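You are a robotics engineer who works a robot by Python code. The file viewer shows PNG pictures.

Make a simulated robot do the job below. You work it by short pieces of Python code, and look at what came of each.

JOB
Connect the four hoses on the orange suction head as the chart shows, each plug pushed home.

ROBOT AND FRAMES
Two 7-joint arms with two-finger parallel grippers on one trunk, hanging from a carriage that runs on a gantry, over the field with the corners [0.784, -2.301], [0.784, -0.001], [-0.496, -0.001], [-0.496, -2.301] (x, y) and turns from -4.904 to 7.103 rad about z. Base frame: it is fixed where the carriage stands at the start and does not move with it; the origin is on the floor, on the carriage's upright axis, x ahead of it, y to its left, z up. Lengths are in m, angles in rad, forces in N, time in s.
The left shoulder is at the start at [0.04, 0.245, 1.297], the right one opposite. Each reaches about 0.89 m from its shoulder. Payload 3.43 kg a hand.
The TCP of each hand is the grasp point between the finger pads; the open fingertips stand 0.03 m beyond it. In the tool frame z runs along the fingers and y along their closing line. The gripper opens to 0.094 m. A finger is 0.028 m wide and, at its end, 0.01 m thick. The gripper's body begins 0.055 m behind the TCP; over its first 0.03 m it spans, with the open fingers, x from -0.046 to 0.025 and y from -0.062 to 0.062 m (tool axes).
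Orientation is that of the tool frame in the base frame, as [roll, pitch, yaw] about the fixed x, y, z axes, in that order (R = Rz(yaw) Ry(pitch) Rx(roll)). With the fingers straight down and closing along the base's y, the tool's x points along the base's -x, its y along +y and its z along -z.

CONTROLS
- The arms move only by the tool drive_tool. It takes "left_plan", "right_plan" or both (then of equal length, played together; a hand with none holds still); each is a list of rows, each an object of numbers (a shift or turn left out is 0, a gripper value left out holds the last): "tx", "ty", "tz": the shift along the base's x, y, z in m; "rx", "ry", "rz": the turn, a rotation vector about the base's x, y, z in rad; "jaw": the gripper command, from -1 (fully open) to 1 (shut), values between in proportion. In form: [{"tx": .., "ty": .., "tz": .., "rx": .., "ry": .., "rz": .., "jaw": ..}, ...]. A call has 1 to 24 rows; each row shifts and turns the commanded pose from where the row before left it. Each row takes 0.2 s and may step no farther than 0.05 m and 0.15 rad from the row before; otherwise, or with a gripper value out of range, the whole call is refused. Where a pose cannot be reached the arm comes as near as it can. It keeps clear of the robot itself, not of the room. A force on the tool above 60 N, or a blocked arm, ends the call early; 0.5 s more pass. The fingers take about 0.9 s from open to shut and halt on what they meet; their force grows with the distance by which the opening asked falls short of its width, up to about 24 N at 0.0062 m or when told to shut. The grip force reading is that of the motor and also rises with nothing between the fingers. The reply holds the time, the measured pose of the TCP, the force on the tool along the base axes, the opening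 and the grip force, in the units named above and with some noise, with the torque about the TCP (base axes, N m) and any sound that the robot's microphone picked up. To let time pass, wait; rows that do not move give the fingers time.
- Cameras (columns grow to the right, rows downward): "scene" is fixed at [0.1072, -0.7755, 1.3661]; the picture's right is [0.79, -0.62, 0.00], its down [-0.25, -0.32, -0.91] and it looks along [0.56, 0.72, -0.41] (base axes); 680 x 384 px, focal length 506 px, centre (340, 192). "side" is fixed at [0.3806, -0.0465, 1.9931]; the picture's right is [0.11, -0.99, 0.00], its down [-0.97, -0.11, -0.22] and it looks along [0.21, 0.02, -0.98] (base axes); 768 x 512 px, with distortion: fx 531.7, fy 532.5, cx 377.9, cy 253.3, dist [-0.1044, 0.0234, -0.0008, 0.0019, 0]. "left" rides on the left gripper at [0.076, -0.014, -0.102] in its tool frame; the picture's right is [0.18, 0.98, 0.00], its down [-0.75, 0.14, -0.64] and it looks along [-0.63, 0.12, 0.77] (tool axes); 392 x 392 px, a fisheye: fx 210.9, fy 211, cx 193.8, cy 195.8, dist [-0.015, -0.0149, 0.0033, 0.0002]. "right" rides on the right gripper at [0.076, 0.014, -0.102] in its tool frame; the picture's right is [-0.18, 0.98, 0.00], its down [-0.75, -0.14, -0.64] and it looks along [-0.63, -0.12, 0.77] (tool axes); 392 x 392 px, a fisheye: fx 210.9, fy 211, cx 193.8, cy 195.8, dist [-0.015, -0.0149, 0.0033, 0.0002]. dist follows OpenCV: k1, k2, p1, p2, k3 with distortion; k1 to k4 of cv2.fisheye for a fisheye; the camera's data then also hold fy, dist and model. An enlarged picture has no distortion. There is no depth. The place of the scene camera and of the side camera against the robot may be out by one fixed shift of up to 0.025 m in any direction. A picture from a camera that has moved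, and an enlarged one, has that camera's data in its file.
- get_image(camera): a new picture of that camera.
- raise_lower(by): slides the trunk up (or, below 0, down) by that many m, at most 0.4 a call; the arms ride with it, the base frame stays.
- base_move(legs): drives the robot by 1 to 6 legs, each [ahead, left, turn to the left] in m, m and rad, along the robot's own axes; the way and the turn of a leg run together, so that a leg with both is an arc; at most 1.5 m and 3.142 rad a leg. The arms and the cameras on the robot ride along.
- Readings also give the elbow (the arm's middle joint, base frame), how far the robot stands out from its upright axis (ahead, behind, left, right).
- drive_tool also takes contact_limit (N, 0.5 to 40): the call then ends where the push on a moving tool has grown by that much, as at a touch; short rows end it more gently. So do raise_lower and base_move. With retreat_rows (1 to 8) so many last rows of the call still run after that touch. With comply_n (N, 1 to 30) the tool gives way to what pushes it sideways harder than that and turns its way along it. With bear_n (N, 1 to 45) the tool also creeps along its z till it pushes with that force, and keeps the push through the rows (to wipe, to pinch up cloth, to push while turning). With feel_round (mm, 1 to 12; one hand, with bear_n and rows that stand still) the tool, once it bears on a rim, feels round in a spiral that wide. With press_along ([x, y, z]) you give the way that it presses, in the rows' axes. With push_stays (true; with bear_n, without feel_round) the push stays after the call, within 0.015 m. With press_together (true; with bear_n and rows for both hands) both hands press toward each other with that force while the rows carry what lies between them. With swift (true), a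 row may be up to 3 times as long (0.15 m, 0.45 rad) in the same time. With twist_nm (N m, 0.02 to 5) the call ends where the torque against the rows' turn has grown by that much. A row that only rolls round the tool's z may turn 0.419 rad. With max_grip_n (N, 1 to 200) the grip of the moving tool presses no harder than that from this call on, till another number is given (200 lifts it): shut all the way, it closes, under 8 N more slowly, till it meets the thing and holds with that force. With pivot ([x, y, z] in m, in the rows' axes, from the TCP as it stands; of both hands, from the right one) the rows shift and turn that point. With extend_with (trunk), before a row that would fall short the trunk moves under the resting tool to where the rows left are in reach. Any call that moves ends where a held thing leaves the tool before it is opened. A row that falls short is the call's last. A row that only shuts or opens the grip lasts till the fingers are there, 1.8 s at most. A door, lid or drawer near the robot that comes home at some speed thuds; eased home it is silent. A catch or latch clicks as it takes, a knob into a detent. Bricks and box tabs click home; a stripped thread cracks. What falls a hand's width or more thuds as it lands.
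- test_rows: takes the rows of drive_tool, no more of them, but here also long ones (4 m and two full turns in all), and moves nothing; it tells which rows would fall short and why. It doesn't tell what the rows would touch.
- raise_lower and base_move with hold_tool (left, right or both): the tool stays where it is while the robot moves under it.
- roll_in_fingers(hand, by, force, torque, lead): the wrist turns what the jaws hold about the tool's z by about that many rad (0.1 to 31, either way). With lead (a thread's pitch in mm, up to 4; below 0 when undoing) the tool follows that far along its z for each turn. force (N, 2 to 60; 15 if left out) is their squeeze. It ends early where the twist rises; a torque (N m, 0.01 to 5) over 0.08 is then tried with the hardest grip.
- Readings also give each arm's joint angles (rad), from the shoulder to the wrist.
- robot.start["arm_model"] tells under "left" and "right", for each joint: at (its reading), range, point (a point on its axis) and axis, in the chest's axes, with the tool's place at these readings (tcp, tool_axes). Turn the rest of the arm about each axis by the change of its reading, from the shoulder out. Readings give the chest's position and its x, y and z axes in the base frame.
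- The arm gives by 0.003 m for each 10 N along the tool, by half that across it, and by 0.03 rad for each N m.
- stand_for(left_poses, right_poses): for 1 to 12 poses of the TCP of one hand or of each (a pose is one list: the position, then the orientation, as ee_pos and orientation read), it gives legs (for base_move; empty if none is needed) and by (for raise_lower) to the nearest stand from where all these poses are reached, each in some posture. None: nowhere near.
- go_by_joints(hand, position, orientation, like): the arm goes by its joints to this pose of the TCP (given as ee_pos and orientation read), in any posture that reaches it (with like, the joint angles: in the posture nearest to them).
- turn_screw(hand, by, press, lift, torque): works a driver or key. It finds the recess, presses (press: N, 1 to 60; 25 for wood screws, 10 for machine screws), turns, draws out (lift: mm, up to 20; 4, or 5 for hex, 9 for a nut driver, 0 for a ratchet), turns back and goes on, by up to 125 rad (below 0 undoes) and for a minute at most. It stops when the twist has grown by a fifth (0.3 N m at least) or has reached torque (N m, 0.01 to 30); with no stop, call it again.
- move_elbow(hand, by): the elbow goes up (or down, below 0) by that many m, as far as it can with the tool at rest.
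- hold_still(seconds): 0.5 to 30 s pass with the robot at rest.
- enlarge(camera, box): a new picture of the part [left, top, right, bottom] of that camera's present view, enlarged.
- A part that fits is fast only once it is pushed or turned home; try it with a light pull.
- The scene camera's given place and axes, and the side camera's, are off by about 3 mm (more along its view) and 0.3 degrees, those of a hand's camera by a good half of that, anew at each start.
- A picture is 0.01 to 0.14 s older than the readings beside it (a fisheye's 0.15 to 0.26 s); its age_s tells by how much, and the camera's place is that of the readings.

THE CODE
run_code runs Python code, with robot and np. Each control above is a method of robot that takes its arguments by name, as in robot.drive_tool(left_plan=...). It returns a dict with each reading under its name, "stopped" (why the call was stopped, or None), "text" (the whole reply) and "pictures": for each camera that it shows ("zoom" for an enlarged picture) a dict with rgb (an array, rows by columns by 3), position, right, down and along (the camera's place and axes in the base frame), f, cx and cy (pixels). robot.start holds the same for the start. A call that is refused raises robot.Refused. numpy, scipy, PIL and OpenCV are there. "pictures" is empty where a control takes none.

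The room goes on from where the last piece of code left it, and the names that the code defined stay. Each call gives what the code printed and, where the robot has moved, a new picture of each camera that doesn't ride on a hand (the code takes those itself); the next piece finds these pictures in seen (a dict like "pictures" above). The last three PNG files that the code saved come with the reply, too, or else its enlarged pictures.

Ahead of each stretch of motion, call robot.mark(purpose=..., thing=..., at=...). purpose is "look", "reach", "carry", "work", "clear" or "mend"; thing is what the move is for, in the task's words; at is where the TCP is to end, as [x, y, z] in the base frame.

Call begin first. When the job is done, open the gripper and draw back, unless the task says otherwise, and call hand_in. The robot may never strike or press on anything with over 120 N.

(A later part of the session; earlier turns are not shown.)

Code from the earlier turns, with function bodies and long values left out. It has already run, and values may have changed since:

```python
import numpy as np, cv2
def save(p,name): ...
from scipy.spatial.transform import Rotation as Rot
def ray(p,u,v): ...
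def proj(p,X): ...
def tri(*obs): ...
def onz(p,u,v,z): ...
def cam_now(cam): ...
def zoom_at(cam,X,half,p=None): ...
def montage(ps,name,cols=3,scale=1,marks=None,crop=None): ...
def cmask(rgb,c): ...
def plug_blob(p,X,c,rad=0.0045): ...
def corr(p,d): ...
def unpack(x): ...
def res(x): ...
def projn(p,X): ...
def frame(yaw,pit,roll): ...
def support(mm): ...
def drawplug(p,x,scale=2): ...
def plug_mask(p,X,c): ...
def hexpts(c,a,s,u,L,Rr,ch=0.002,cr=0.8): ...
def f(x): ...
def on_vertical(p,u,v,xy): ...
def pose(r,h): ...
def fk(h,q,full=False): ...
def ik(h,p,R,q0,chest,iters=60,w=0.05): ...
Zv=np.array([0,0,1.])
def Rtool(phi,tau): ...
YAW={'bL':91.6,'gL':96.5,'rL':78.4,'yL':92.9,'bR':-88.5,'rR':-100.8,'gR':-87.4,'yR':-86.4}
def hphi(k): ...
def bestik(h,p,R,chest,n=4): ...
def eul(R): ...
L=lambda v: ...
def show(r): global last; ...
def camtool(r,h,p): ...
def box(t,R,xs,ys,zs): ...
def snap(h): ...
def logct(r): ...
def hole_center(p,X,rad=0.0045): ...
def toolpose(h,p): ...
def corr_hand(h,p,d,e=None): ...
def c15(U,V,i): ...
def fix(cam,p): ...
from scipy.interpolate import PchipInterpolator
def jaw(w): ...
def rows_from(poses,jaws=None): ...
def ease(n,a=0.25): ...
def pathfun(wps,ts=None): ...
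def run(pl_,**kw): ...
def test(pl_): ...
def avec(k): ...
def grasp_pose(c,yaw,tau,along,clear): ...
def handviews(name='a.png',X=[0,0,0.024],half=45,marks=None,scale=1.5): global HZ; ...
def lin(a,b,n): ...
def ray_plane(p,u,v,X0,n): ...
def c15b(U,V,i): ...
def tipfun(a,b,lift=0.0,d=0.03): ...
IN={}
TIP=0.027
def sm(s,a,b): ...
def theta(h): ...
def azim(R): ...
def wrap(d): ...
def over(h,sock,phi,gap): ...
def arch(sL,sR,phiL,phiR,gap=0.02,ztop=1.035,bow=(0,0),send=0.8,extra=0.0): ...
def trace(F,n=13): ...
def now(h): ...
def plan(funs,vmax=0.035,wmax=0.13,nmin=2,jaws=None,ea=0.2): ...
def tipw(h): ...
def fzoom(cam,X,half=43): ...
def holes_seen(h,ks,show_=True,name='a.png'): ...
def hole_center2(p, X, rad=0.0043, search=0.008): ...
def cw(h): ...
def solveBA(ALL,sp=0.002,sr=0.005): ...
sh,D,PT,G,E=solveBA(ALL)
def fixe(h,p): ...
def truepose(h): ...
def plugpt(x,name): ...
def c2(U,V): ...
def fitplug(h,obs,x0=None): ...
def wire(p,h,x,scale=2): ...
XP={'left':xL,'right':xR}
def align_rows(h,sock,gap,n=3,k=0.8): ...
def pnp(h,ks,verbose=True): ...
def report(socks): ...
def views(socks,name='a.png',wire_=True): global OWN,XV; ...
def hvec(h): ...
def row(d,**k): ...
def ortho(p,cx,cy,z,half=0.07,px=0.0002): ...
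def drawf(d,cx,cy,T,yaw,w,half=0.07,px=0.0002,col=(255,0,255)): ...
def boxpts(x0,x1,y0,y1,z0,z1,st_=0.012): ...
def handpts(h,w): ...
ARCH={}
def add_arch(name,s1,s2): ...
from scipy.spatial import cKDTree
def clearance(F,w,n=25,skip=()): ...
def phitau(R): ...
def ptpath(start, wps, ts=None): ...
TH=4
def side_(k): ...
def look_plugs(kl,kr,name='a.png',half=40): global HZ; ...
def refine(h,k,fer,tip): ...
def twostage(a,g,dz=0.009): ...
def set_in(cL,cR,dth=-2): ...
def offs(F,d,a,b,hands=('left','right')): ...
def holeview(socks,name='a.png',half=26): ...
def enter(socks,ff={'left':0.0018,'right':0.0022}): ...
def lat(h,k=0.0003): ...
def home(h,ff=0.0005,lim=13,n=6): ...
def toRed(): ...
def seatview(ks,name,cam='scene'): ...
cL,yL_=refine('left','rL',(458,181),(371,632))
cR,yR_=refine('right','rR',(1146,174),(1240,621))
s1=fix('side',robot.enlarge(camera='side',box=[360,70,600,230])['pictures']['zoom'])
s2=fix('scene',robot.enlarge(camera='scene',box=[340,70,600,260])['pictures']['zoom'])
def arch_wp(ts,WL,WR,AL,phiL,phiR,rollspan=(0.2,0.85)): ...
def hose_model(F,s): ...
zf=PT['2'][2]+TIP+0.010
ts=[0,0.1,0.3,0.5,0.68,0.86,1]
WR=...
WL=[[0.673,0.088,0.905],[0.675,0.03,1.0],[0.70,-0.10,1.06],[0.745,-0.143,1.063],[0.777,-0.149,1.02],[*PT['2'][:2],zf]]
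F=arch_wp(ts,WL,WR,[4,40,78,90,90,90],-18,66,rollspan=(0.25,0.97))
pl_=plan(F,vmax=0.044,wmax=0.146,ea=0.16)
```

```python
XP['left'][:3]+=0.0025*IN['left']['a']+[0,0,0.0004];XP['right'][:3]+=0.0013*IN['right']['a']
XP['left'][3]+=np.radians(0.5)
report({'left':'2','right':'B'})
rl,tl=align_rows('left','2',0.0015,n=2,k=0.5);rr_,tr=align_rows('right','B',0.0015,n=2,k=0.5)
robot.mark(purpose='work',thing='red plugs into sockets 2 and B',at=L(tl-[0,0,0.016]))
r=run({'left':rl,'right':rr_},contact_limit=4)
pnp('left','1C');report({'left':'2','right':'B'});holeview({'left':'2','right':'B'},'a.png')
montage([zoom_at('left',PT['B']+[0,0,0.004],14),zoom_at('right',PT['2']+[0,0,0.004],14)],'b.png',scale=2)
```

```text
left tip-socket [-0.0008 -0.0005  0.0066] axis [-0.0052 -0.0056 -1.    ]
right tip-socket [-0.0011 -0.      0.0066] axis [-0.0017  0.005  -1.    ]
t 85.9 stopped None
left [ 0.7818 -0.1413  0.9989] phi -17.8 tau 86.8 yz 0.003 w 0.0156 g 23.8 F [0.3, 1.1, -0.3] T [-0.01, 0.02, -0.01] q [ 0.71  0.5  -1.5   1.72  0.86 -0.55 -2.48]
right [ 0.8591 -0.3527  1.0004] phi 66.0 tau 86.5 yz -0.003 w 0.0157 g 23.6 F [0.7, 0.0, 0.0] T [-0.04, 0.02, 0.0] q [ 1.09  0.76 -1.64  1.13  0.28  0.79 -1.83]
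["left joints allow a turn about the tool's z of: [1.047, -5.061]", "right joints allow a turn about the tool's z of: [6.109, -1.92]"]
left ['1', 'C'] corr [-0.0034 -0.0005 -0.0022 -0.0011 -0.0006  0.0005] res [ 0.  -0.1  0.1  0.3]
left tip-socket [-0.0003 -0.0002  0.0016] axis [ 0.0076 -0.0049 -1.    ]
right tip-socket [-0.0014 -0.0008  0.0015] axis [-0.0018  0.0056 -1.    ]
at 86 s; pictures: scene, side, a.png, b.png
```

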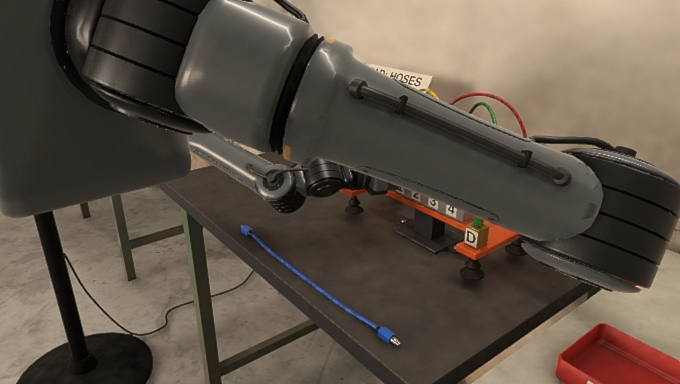

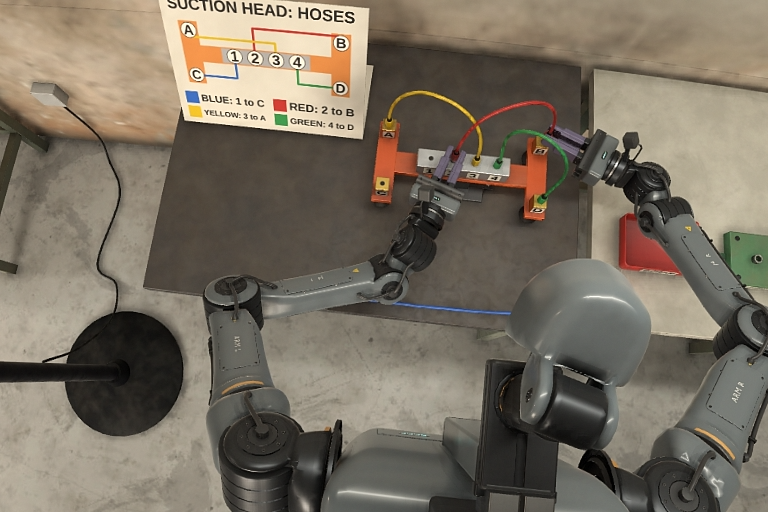

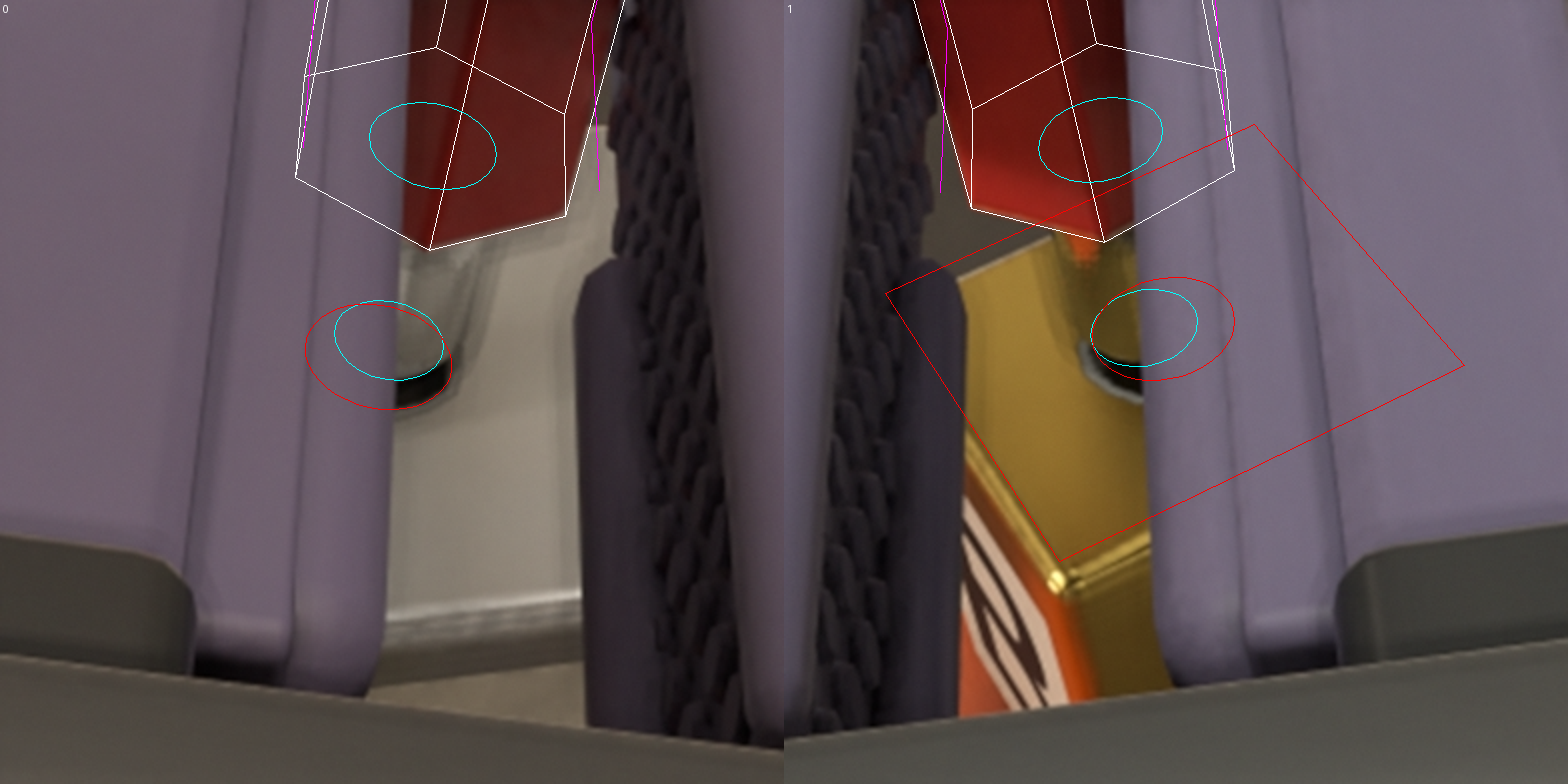

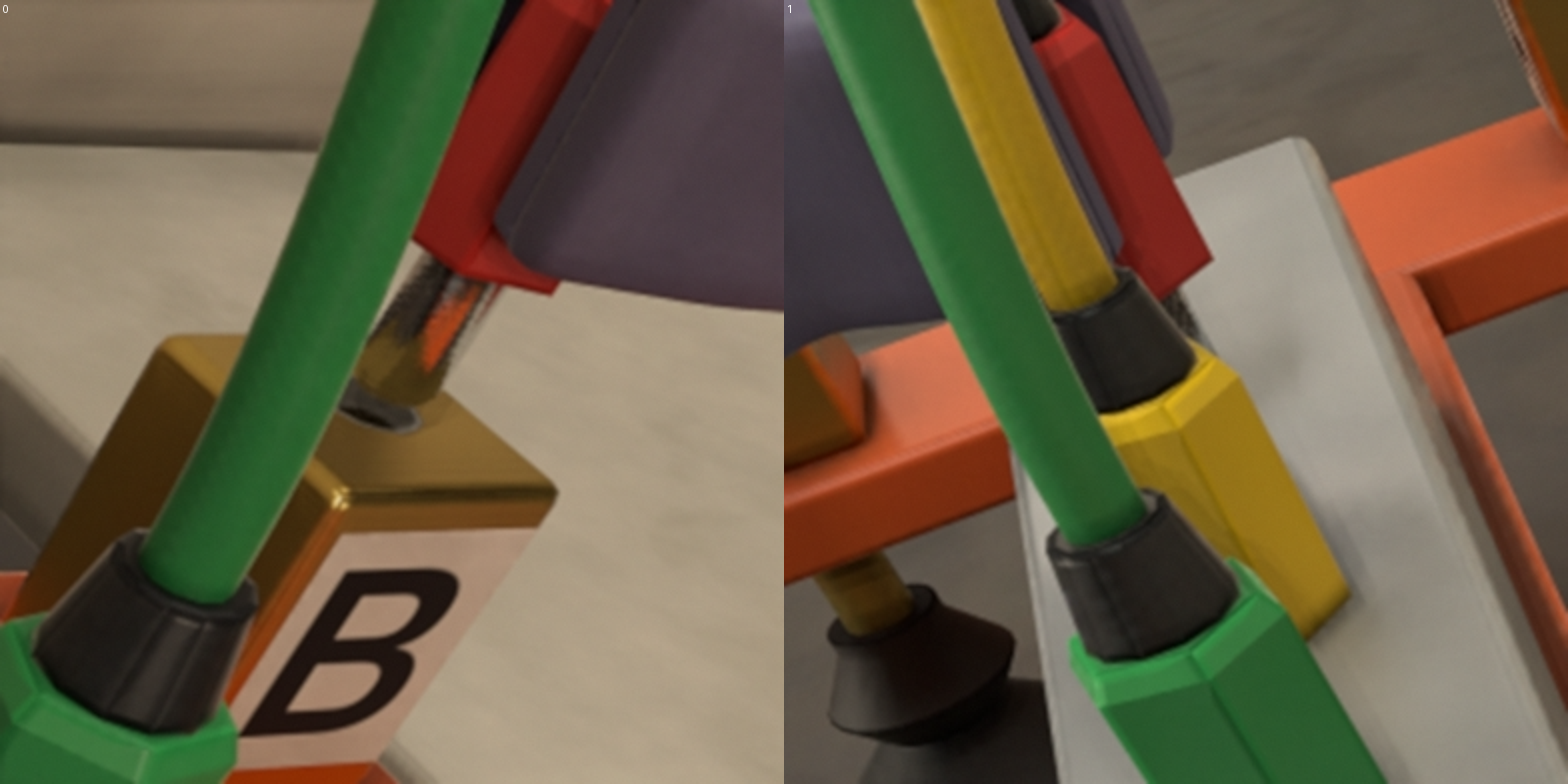

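```python
hl,hr=hvec('left'),hvec('right')
rl=[row([-0.0002,0.0003,-0.001]),row([0,0,-0.002])]+[row(-0.003*Zv-0.0005*hl)]*4
rr_=[row([0.0007,0,-0.002]),row([0,0,-0.0025])]+[row(-0.003*Zv-0.0004*hr)]*4
r=run({'left':rl,'right':rr_},contact_limit=13)
pnp('left','1C');report({'left':'2','right':'B'});holeview({'left':'2','right':'B'},'a.png')
montage([zoom_at('left',PT['B']+[0,0,0.004],14)],'b.png',scale=1)
```

```text
t 88.0 stopped stopped in row 6 (right hand): the force on the tool changed by as much as was asked; the commanded pose now lies on the row's line, as far along as the tool got
left [ 0.7811 -0.1395  0.9888] phi -17.8 tau 87.0 yz 0.003 w 0.0156 g 23.9 F [2.2, 0.1, -0.1] T [-0.02, -0.05, -0.01] q [ 0.71  0.49 -1.52  1.7   0.87 -0.53 -2.47]
right [ 0.8591 -0.3519  0.9867] phi 66.3 tau 86.8 yz -0.004 w 0.0157 g 23.9 F [-0.3, 2.3, -0.2] T [0.08, -0.02, 0.04] q [ 1.06  0.74 -1.63  1.08  0.3   0.82 -1.83]
["left joints allow a turn about the tool's z of: [1.047, -5.236]", "right joints allow a turn about the tool's z of: [6.283, -1.92]", "stopped in row 6 (right hand): the force on the tool changed by as much as was asked; the commanded pose now lies on the row's line, as far along as the tool got"]
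left ['1', 'C'] corr [-0.0022  0.0003 -0.0046 -0.0008 -0.0005  0.0015] res [-0.1 -0.1  0.1  0.1]
left tip-socket [-0.0007  0.0004 -0.0096] axis [ 0.0086 -0.0069 -0.9999]
right tip-socket [-0.0014 -0.0008 -0.011 ] axis [ 0.0021  0.0098 -0.9999]
at 88 s; pictures: scene, side, a.png, b.png
```

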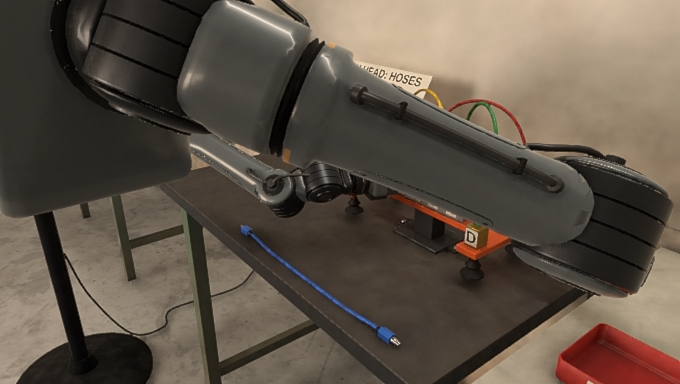

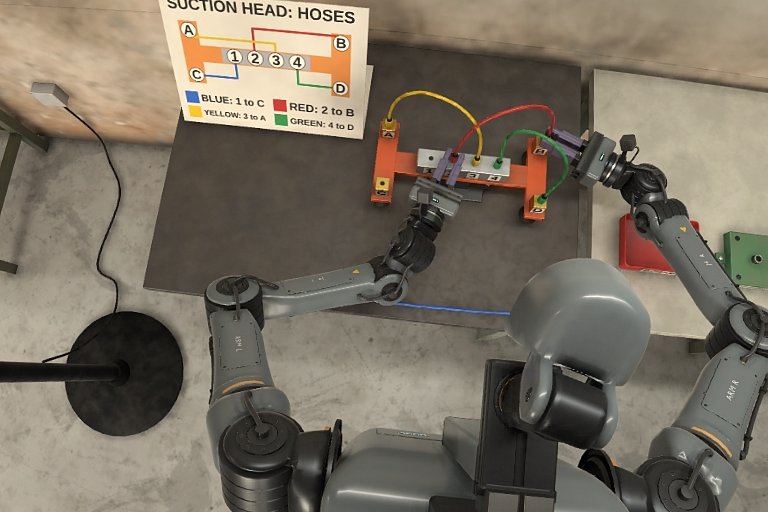

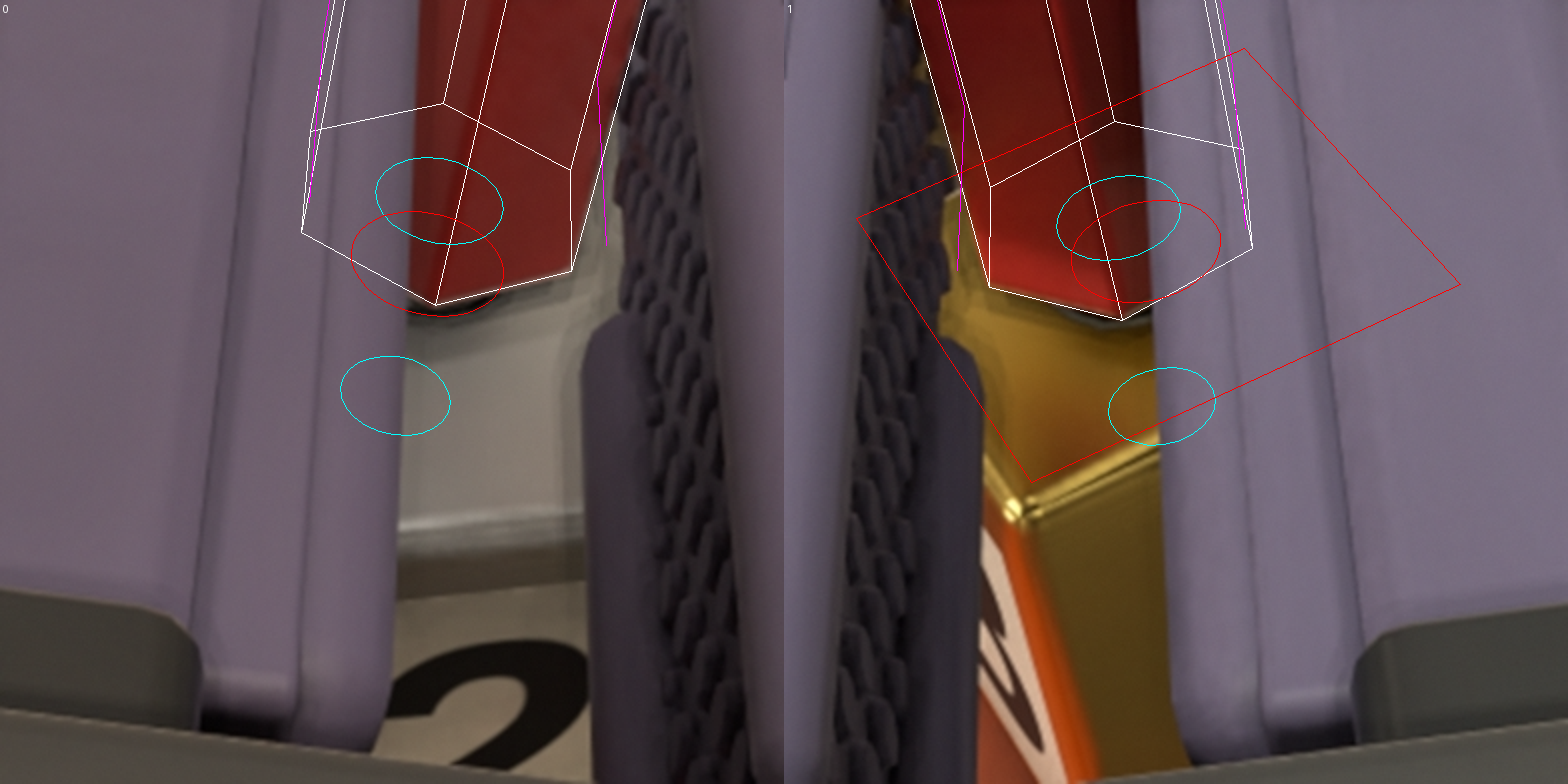

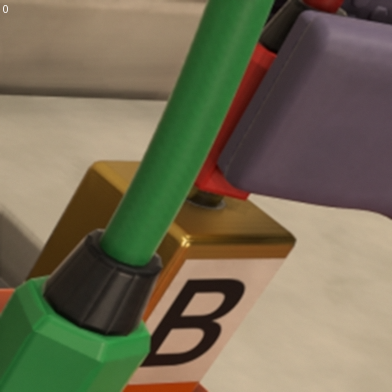

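```python
r=home('left',ff=0.0008,lim=25,n=8)
r=home('right',ff=0.0006,lim=25,n=8)
pnp('left','1C');report({'left':'2','right':'B'});holeview({'left':'2','right':'B'},'a.png')
montage([zoom_at('left',PT['B']+[0,0,0.004],14),zoom_at('left',PT['D']+[0,0,0.004],14)],'b.png',scale=2)
```

```text
t 89.8 stopped None
left [ 0.7806 -0.1399  0.9833] phi -18.0 tau 88.9 yz 0.006 w 0.0159 g 23.8 F [3.5, -1.4, 23.1] T [-0.2, -0.56, -0.02] q [ 0.7   0.48 -1.53  1.66  0.9  -0.48 -2.47]
right [ 0.8593 -0.3518  0.9869] phi 66.3 tau 86.5 yz -0.006 w 0.0157 g 24.3 F [-4.4, 4.5, 0.0] T [0.13, 0.17, 0.12] q [ 1.06  0.74 -1.63  1.08  0.3   0.82 -1.83]
["left joints allow a turn about the tool's z of: [1.047, -5.236]", 'heard: snap']
t 92.1 stopped stopped in row 8 (right hand): the force on the tool changed by as much as was asked; the commanded pose now lies on the row's line, as far along as the tool got
left [ 0.7805 -0.1399  0.983 ] phi -17.9 tau 89.0 yz 0.005 w 0.0159 g 23.7 F [3.0, -0.9, -1.0] T [0.0, -0.05, 0.0] q [ 0.7   0.48 -1.53  1.66  0.9  -0.48 -2.48]
right [ 0.8599 -0.3538  0.9807] phi 66.8 tau 88.4 yz 0.005 w 0.0157 g 24.6 F [5.3, 2.6, -3.4] T [0.0, -0.08, -0.06] q [ 1.03  0.72 -1.6   1.03  0.33  0.86 -1.84]
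["right joints allow a turn about the tool's z of: [6.283, -2.094]", 'heard: snap', "stopped in row 8 (right hand): the force on the tool changed by as much as was asked; the commanded pose now lies on the row's line, as far along as the tool got"]
left ['1'] corr [-0.002   0.0002 -0.0044 -0.     -0.0002 -0.    ] res [ 0. -0.]
left tip-socket [ 0.0005  0.0004 -0.0157] axis [ 0.0404 -0.0151 -0.9991]
right tip-socket [ 0.0001  0.0003 -0.0175] axis [ 0.0211  0.0321 -0.9993]
at 92 s; pictures: scene, side, a.png, b.png
```

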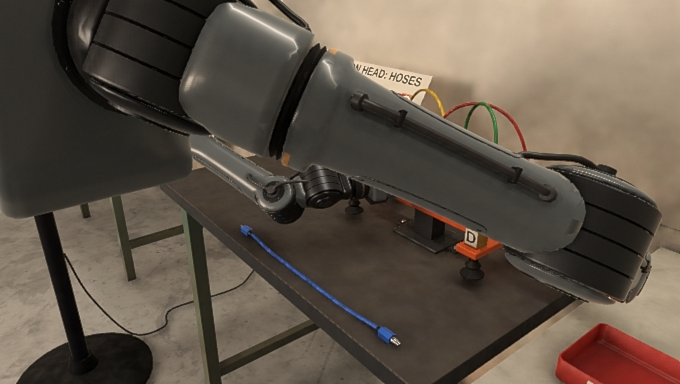

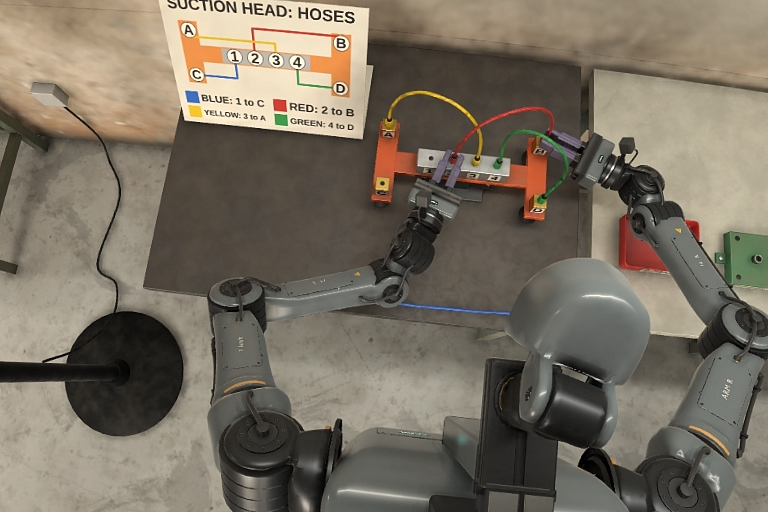

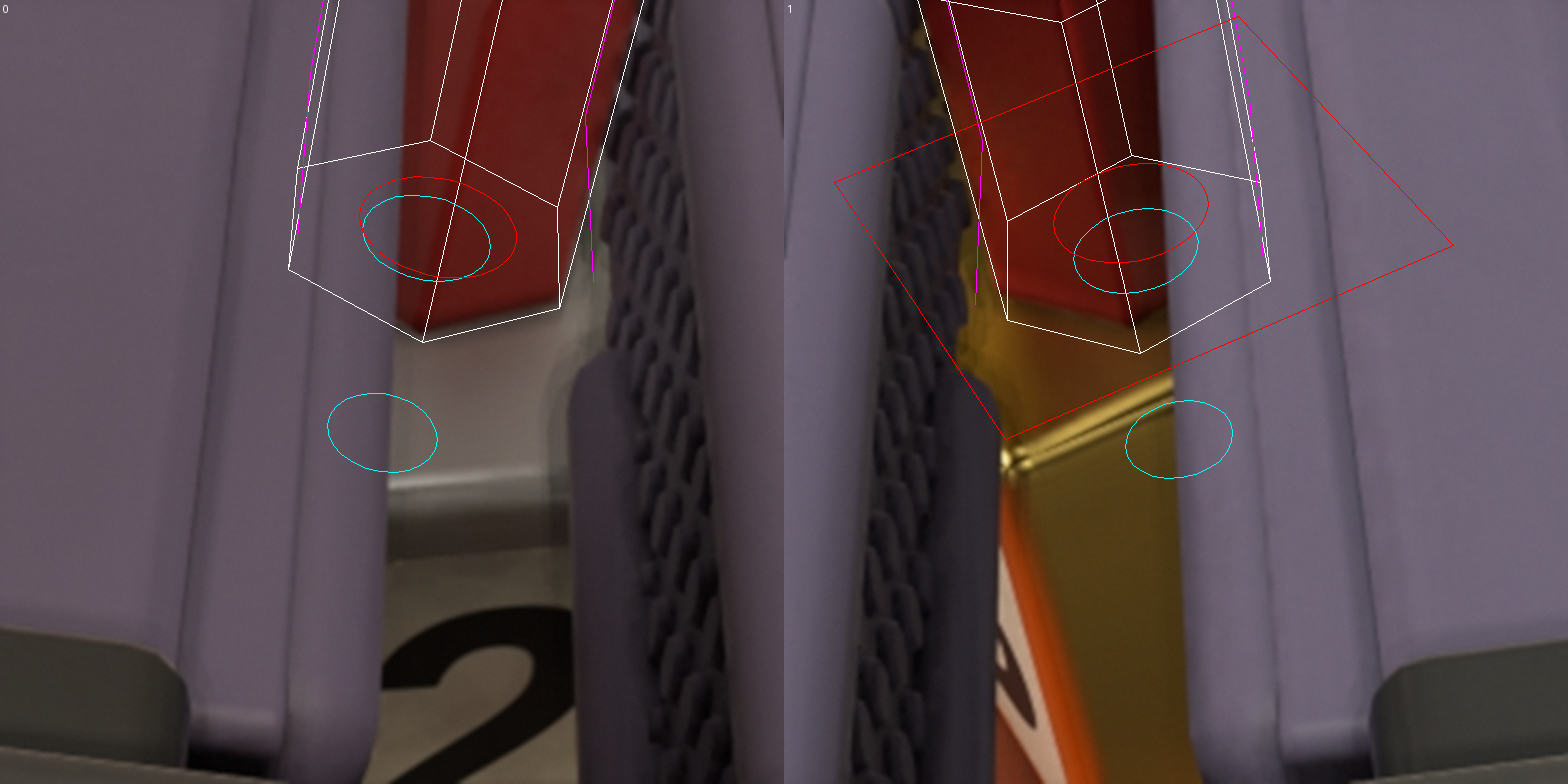

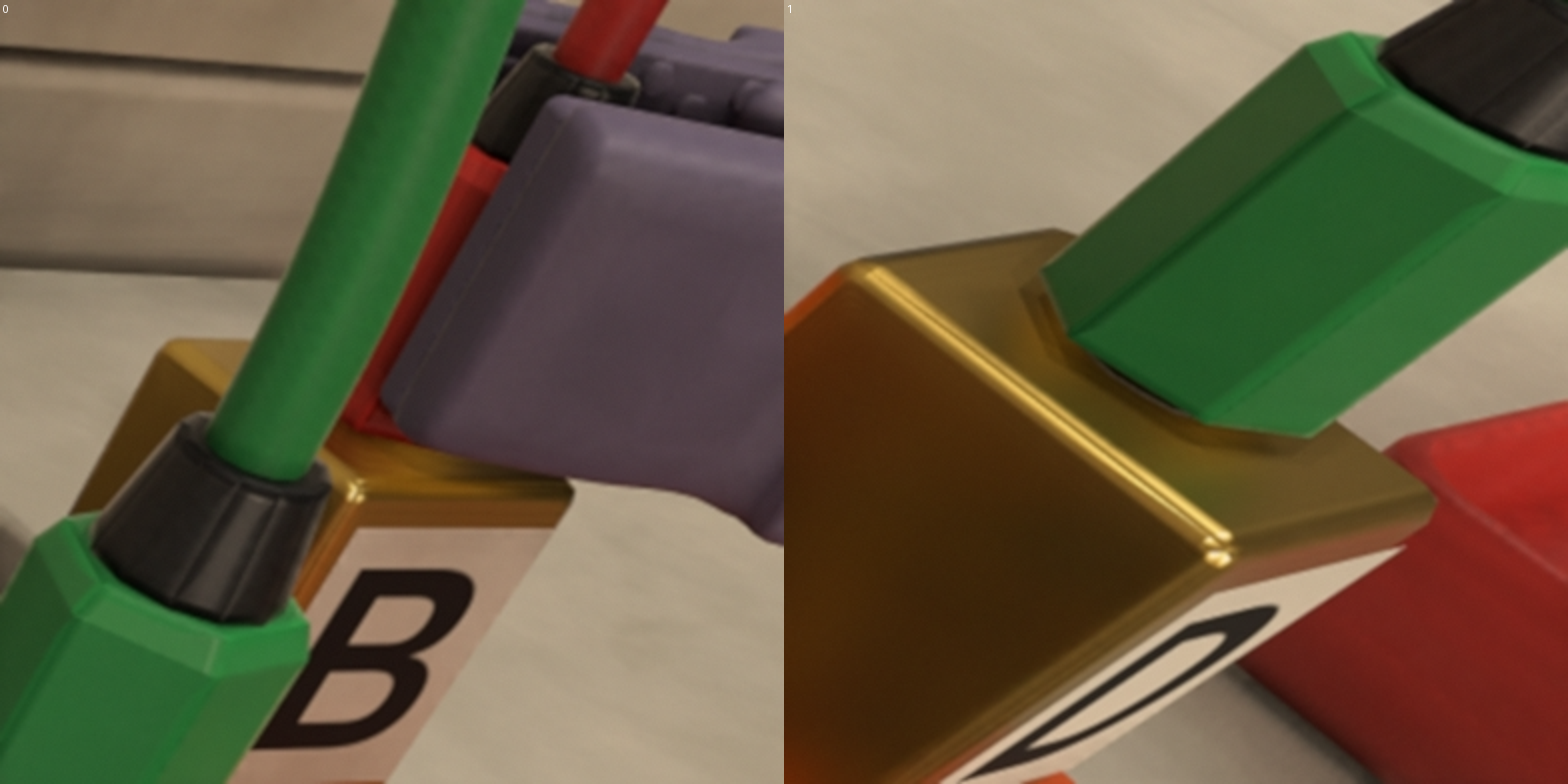

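```python
robot.mark(purpose='work',thing='light pull on both red plugs',at=L(now('left')[0]))
r=run({'left':[row(0.0014*Zv+0.0003*hl+lat('left'))],'right':[row(0.0003*Zv+lat('right'))]})
robot.mark(purpose='clear',thing='red hose',at=L(now('left')[0]-0.04*hl))
r=run({'left':[{'jaw':jaw(0.028)}],'right':[{'jaw':jaw(0.032)}]})
montage([zoom_at('left',PT['2']+[0,0,0.01],36),zoom_at('right',PT['B']+[0,0,0.01],36)],'a.png',scale=2)
add_arch('red','2','B')
hl_=grasp_pose(PT['bL'],YAW['bL'],-TH,-0.0055,0.022);hr_=grasp_pose(PT['bR'],YAW['bR'],-TH,-0.0055,0.022)
RD=Rtool(42,87);tD=PT['D']+[0,0,0.0137]-RD@np.array([-0.005,0,0.021])-np.array([-0.001,-0.003,0]);hD=np.array([np.cos(np.radians(42)),np.sin(np.radians(42)),0])
def toD():
    a,b=now('left'),now('right')
    return {'left':ptpath(a,[(a[0]-0.04*a[1][:,2]+[0,0,0.006],-20,86),([0.635,-0.05,0.995],-48,55),([0.53,0.05,0.955],-82,8),(hl_[0],hphi('bL'),-TH)],[0,0.14,0.45,0.82,1]),
   'right':ptpath(b,[(b[0]-0.038*b[1][:,2]+[0,0,0.004],65,87),([0.77,-0.405,0.988],54,87),(tD-0.038*hD+[0,0,0.002],43,87),(tD,42,87)],[0,0.17,0.47,0.78,1])}
F=toD();clearance(F,0.032,n=41);test(plan(F,vmax=0.042,wmax=0.143))
```

```text
t 92.5 stopped None
left [ 0.7806 -0.1399  0.983 ] phi -18.0 tau 88.8 yz 0.005 w 0.0159 g 24.5 F [2.5, -0.3, -2.6] T [0.04, -0.02, 0.02] q [ 0.7   0.48 -1.53  1.66  0.9  -0.48 -2.48]
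right [ 0.86   -0.3537  0.9808] phi 66.7 tau 88.3 yz 0.003 w 0.0157 g 24.3 F [2.3, -0.1, -4.2] T [-0.03, -0.07, -0.04] q [ 1.03  0.71 -1.61  1.03  0.32  0.86 -1.84]
["left joints allow a turn about the tool's z of: [1.047, -5.411]", "right joints allow a turn about the tool's z of: [6.283, -2.269]"]
t 93.7 stopped None
left [ 0.7791 -0.1408  0.9834] phi -18.0 tau 88.7 yz 0.006 w 0.0279 g 0.1 F [0.4, 0.3, -0.7] T [0.02, -0.01, -0.05] q [ 0.7   0.48 -1.53  1.66  0.9  -0.48 -2.47]
right [ 0.8593 -0.3539  0.9817] phi 66.7 tau 88.1 yz 0.004 w 0.0318 g 0.1 F [-0.7, 0.2, -0.3] T [0.0, -0.01, 0.01] q [ 1.03  0.72 -1.61  1.03  0.32  0.86 -1.84]
["left joints allow a turn about the tool's z of: [1.047, -5.411]", "right joints allow a turn about the tool's z of: [6.283, -2.269]"]
{'l:man': (0.008, 0.0), 'l:table': (0.022, 1.0), 'l:yellow': (0.016, 0.0), 'l:red': (0.011, 0.0), 'r:B': (0.007, 0.0), 'r:D': (0.004, 0.98), 'r:green': (0.007, 0.95), 'r:red': (0.011, 0.0)}
19 every row is in reach
at 94 s; pictures: scene, side, a.png
```

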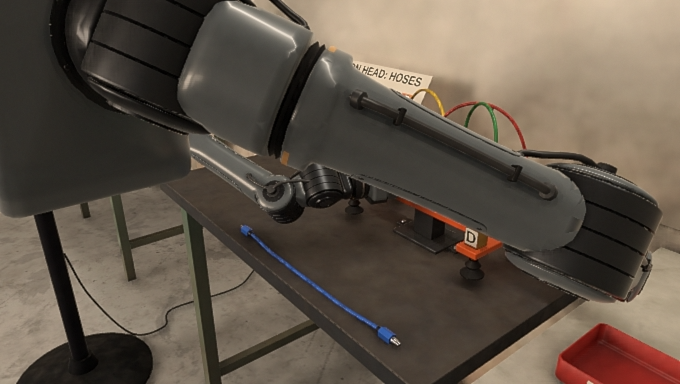

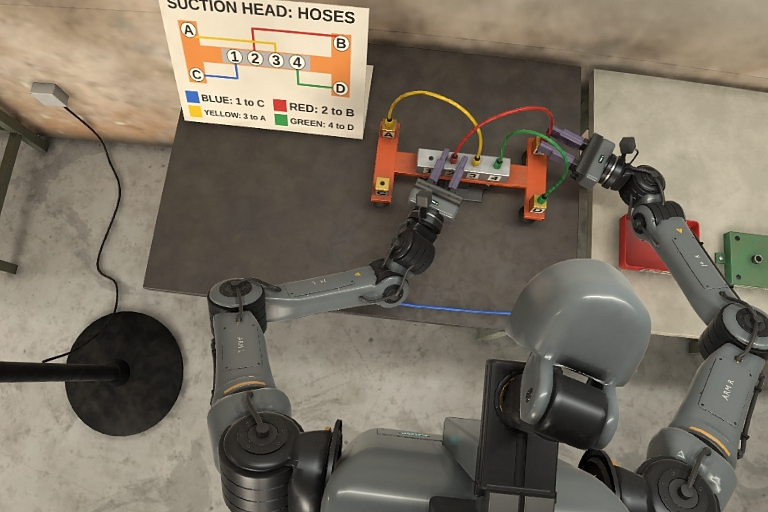

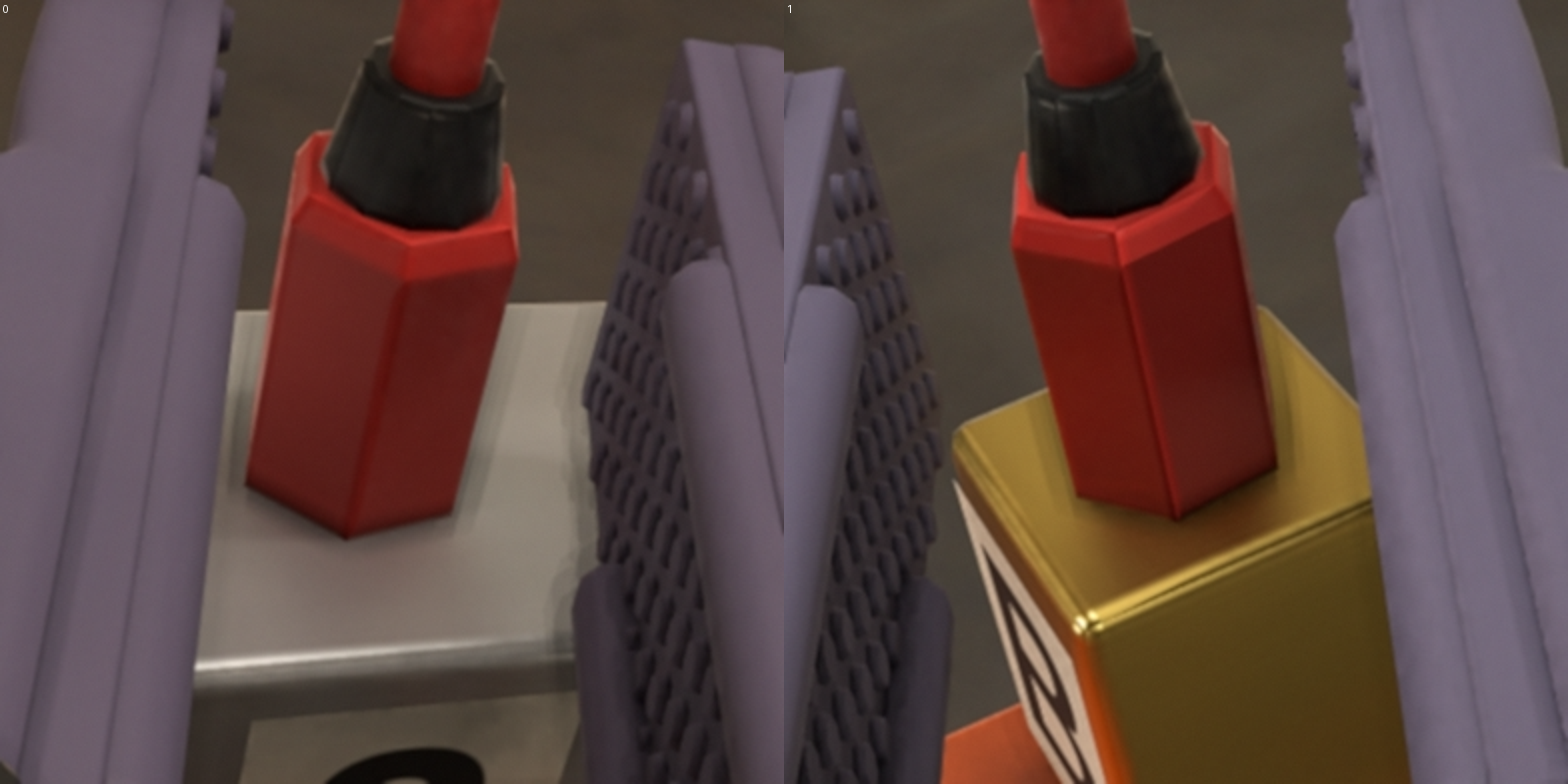

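```python
montage([zoom_at('left',PT['A']+[0,0,0.004],14),zoom_at('left',PT['4']+[0,0,0.004],14),zoom_at('right',PT['A']+[0,0,0.004],14),zoom_at('right',PT['4']+[0,0,0.012],14)],'a.png',scale=2,cols=2)
```

```text
at 94 s; pictures: a.png
```

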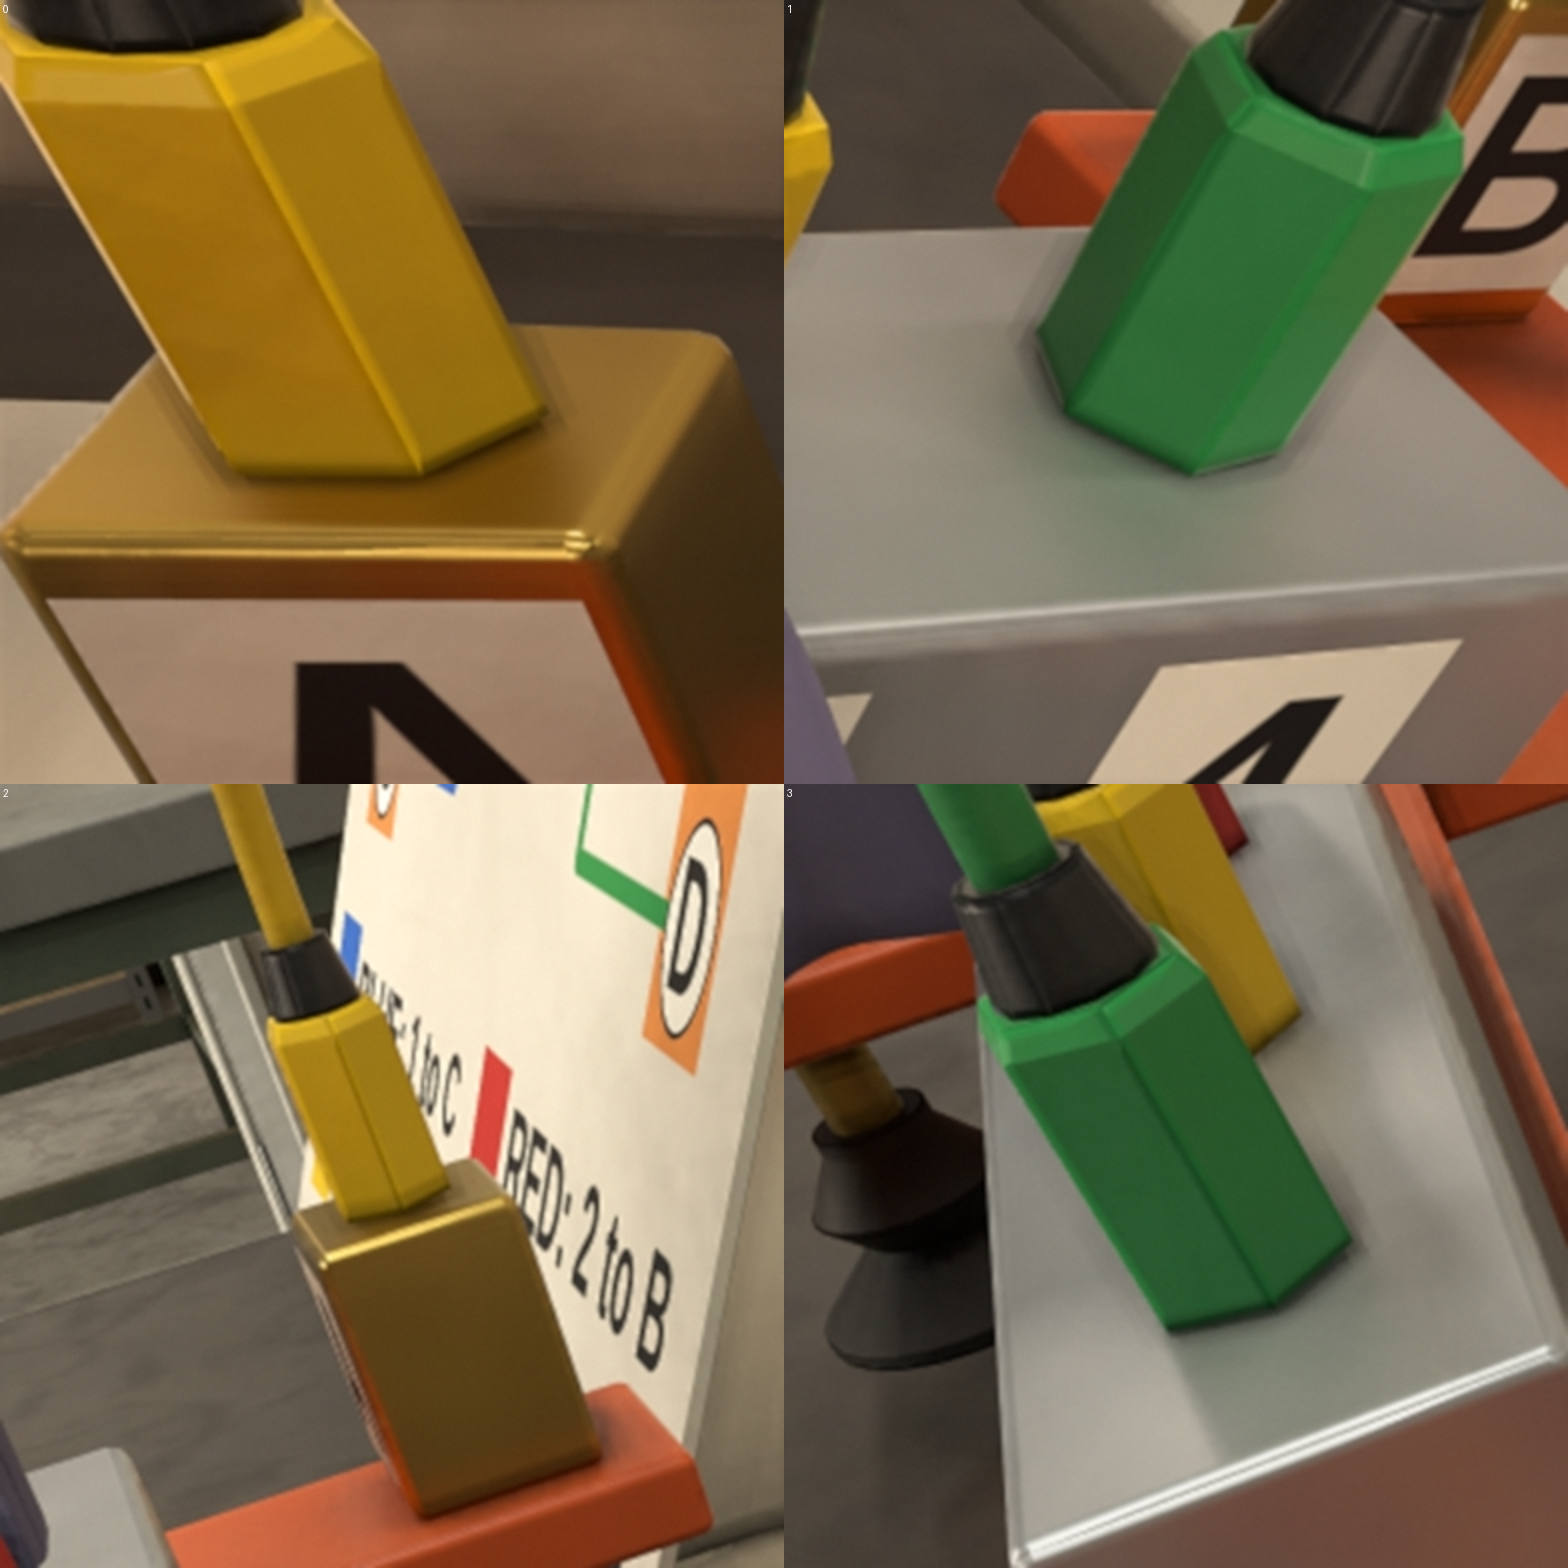

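```python
F=toD();pl_=plan(F,vmax=0.042,wmax=0.143,jaws={h:(lambda s:jaw(0.034) if s>0.3 else None) for h in F})
robot.mark(purpose='mend',thing='green plug in socket D, lifted 2 mm by the check pull',at=L(tD))
r=run(pl_)
t,R=now('right');zD=fix('right',zoom_at('right',PT['D']+[0,0,0.012],44))
montage([zD],'a.png',scale=2,marks=[t+R@np.array([-0.005,0,0.021])+l*Zv for l in(-0.012,0,0.0195)])
```

```text
t 98.0 stopped None
left [0.5168 0.0595 0.9035] phi -88.2 tau -3.8 yz 0.005 w 0.0337 g 0.2 F [0.1, -0.5, 0.3] T [0.01, 0.01, -0.01] q [ 1.49  0.82 -1.96  2.24 -1.31 -0.33 -1.71]
right [ 0.7219 -0.3424  0.9806] phi 42.5 tau 86.8 yz -0.002 w 0.0339 g 0.1 F [0.1, 0.0, 0.1] T [0.03, -0.01, 0.01] q [ 0.83  1.08 -1.67  1.87  0.56  0.08 -2.09]
["left joints allow a turn about the tool's z of: [1.222, -4.712]", "right joints allow a turn about the tool's z of: [5.236, -0.873]"]
at 98 s; pictures: scene, side, a.png
```

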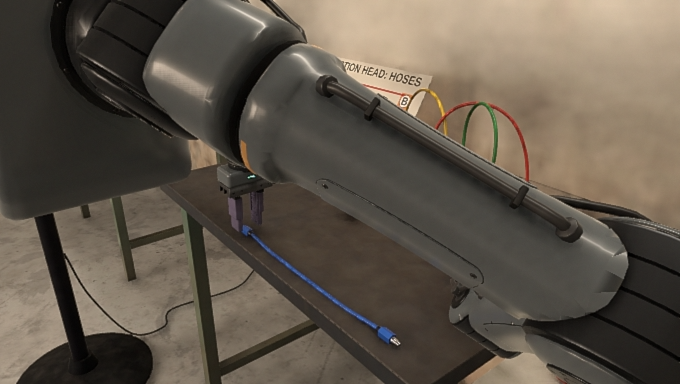

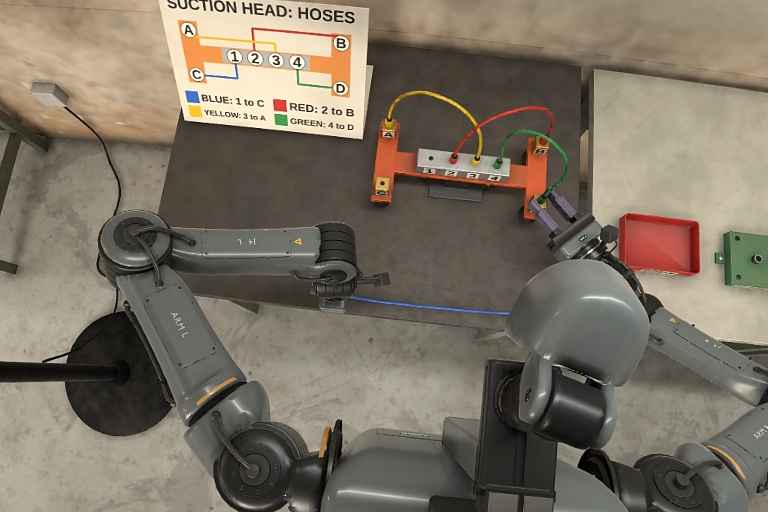

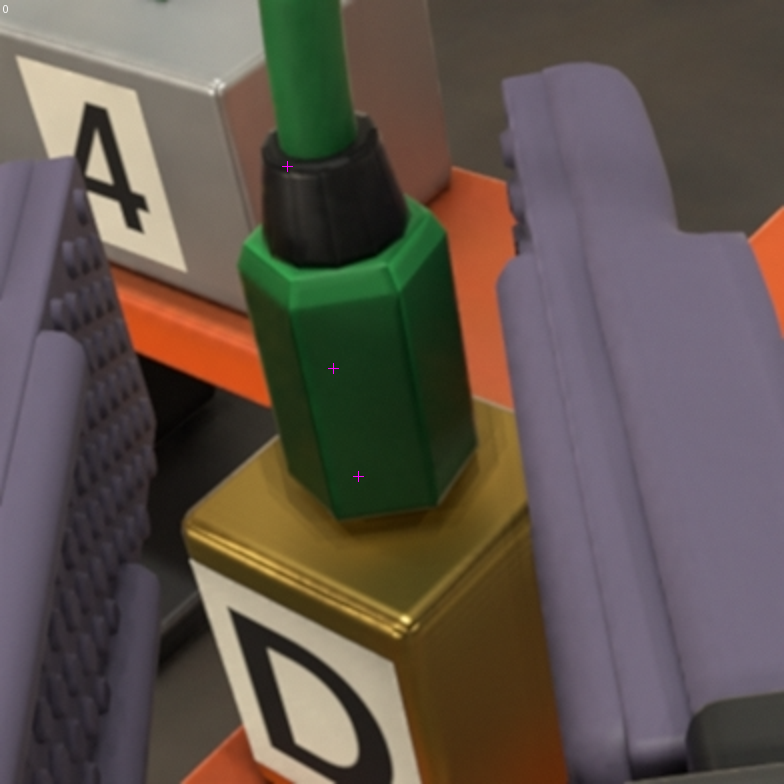

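```python
t,R=now('right')
r=run({'right':[row(0.0028*R[:,1]+0.001*hD+0.0005*Zv),{'jaw':1.0}]})
z0=zoom_at('right',PT['D']+[0,0,0.002],30)
r=home('right',ff=0.0008,lim=25,n=7)
z1=zoom_at('right',PT['D']+[0,0,0.002],30)
montage([z0,z1],'a.png',scale=2)
```

```text
t 99.0 stopped None
left [0.5165 0.0594 0.9034] phi -88.2 tau -4.2 yz -0.002 w 0.0337 g 0.1 F [-0.1, -0.6, -0.1] T [0.0, 0.01, -0.01] q [ 1.49  0.82 -1.96  2.25 -1.32 -0.34 -1.7 ]
right [ 0.725  -0.3448  0.982 ] phi 42.4 tau 86.8 yz -0.003 w 0.0137 g 24.4 F [-0.4, 1.4, 1.2] T [0.04, 0.02, 0.02] q [ 0.84  1.08 -1.67  1.86  0.56  0.09 -2.09]
["right joints allow a turn about the tool's z of: [5.236, -0.873]"]
t 101.1 stopped stopped in row 7 (right hand): the force on the tool changed by as much as was asked; the commanded pose now lies on the row's line, as far along as the tool got
left [0.5168 0.0594 0.9038] phi -88.2 tau -4.2 yz -0.002 w 0.0337 g 0.1 F [0.3, 0.9, 0.2] T [0.0, -0.01, 0.01] q [ 1.49  0.82 -1.96  2.25 -1.32 -0.34 -1.7 ]
right [ 0.7257 -0.3453  0.9796] phi 42.5 tau 88.1 yz 0.000 w 0.0137 g 23.6 F [-0.1, 0.6, 1.9] T [0.08, -0.08, 0.0] q [ 0.82  1.07 -1.66  1.84  0.59  0.1  -2.1 ]
["right joints allow a turn about the tool's z of: [5.934, -0.873]", "stopped in row 7 (right hand): the force on the tool changed by as much as was asked; the commanded pose now lies on the row's line, as far along as the tool got"]
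at 101 s; pictures: scene, side, a.png
```

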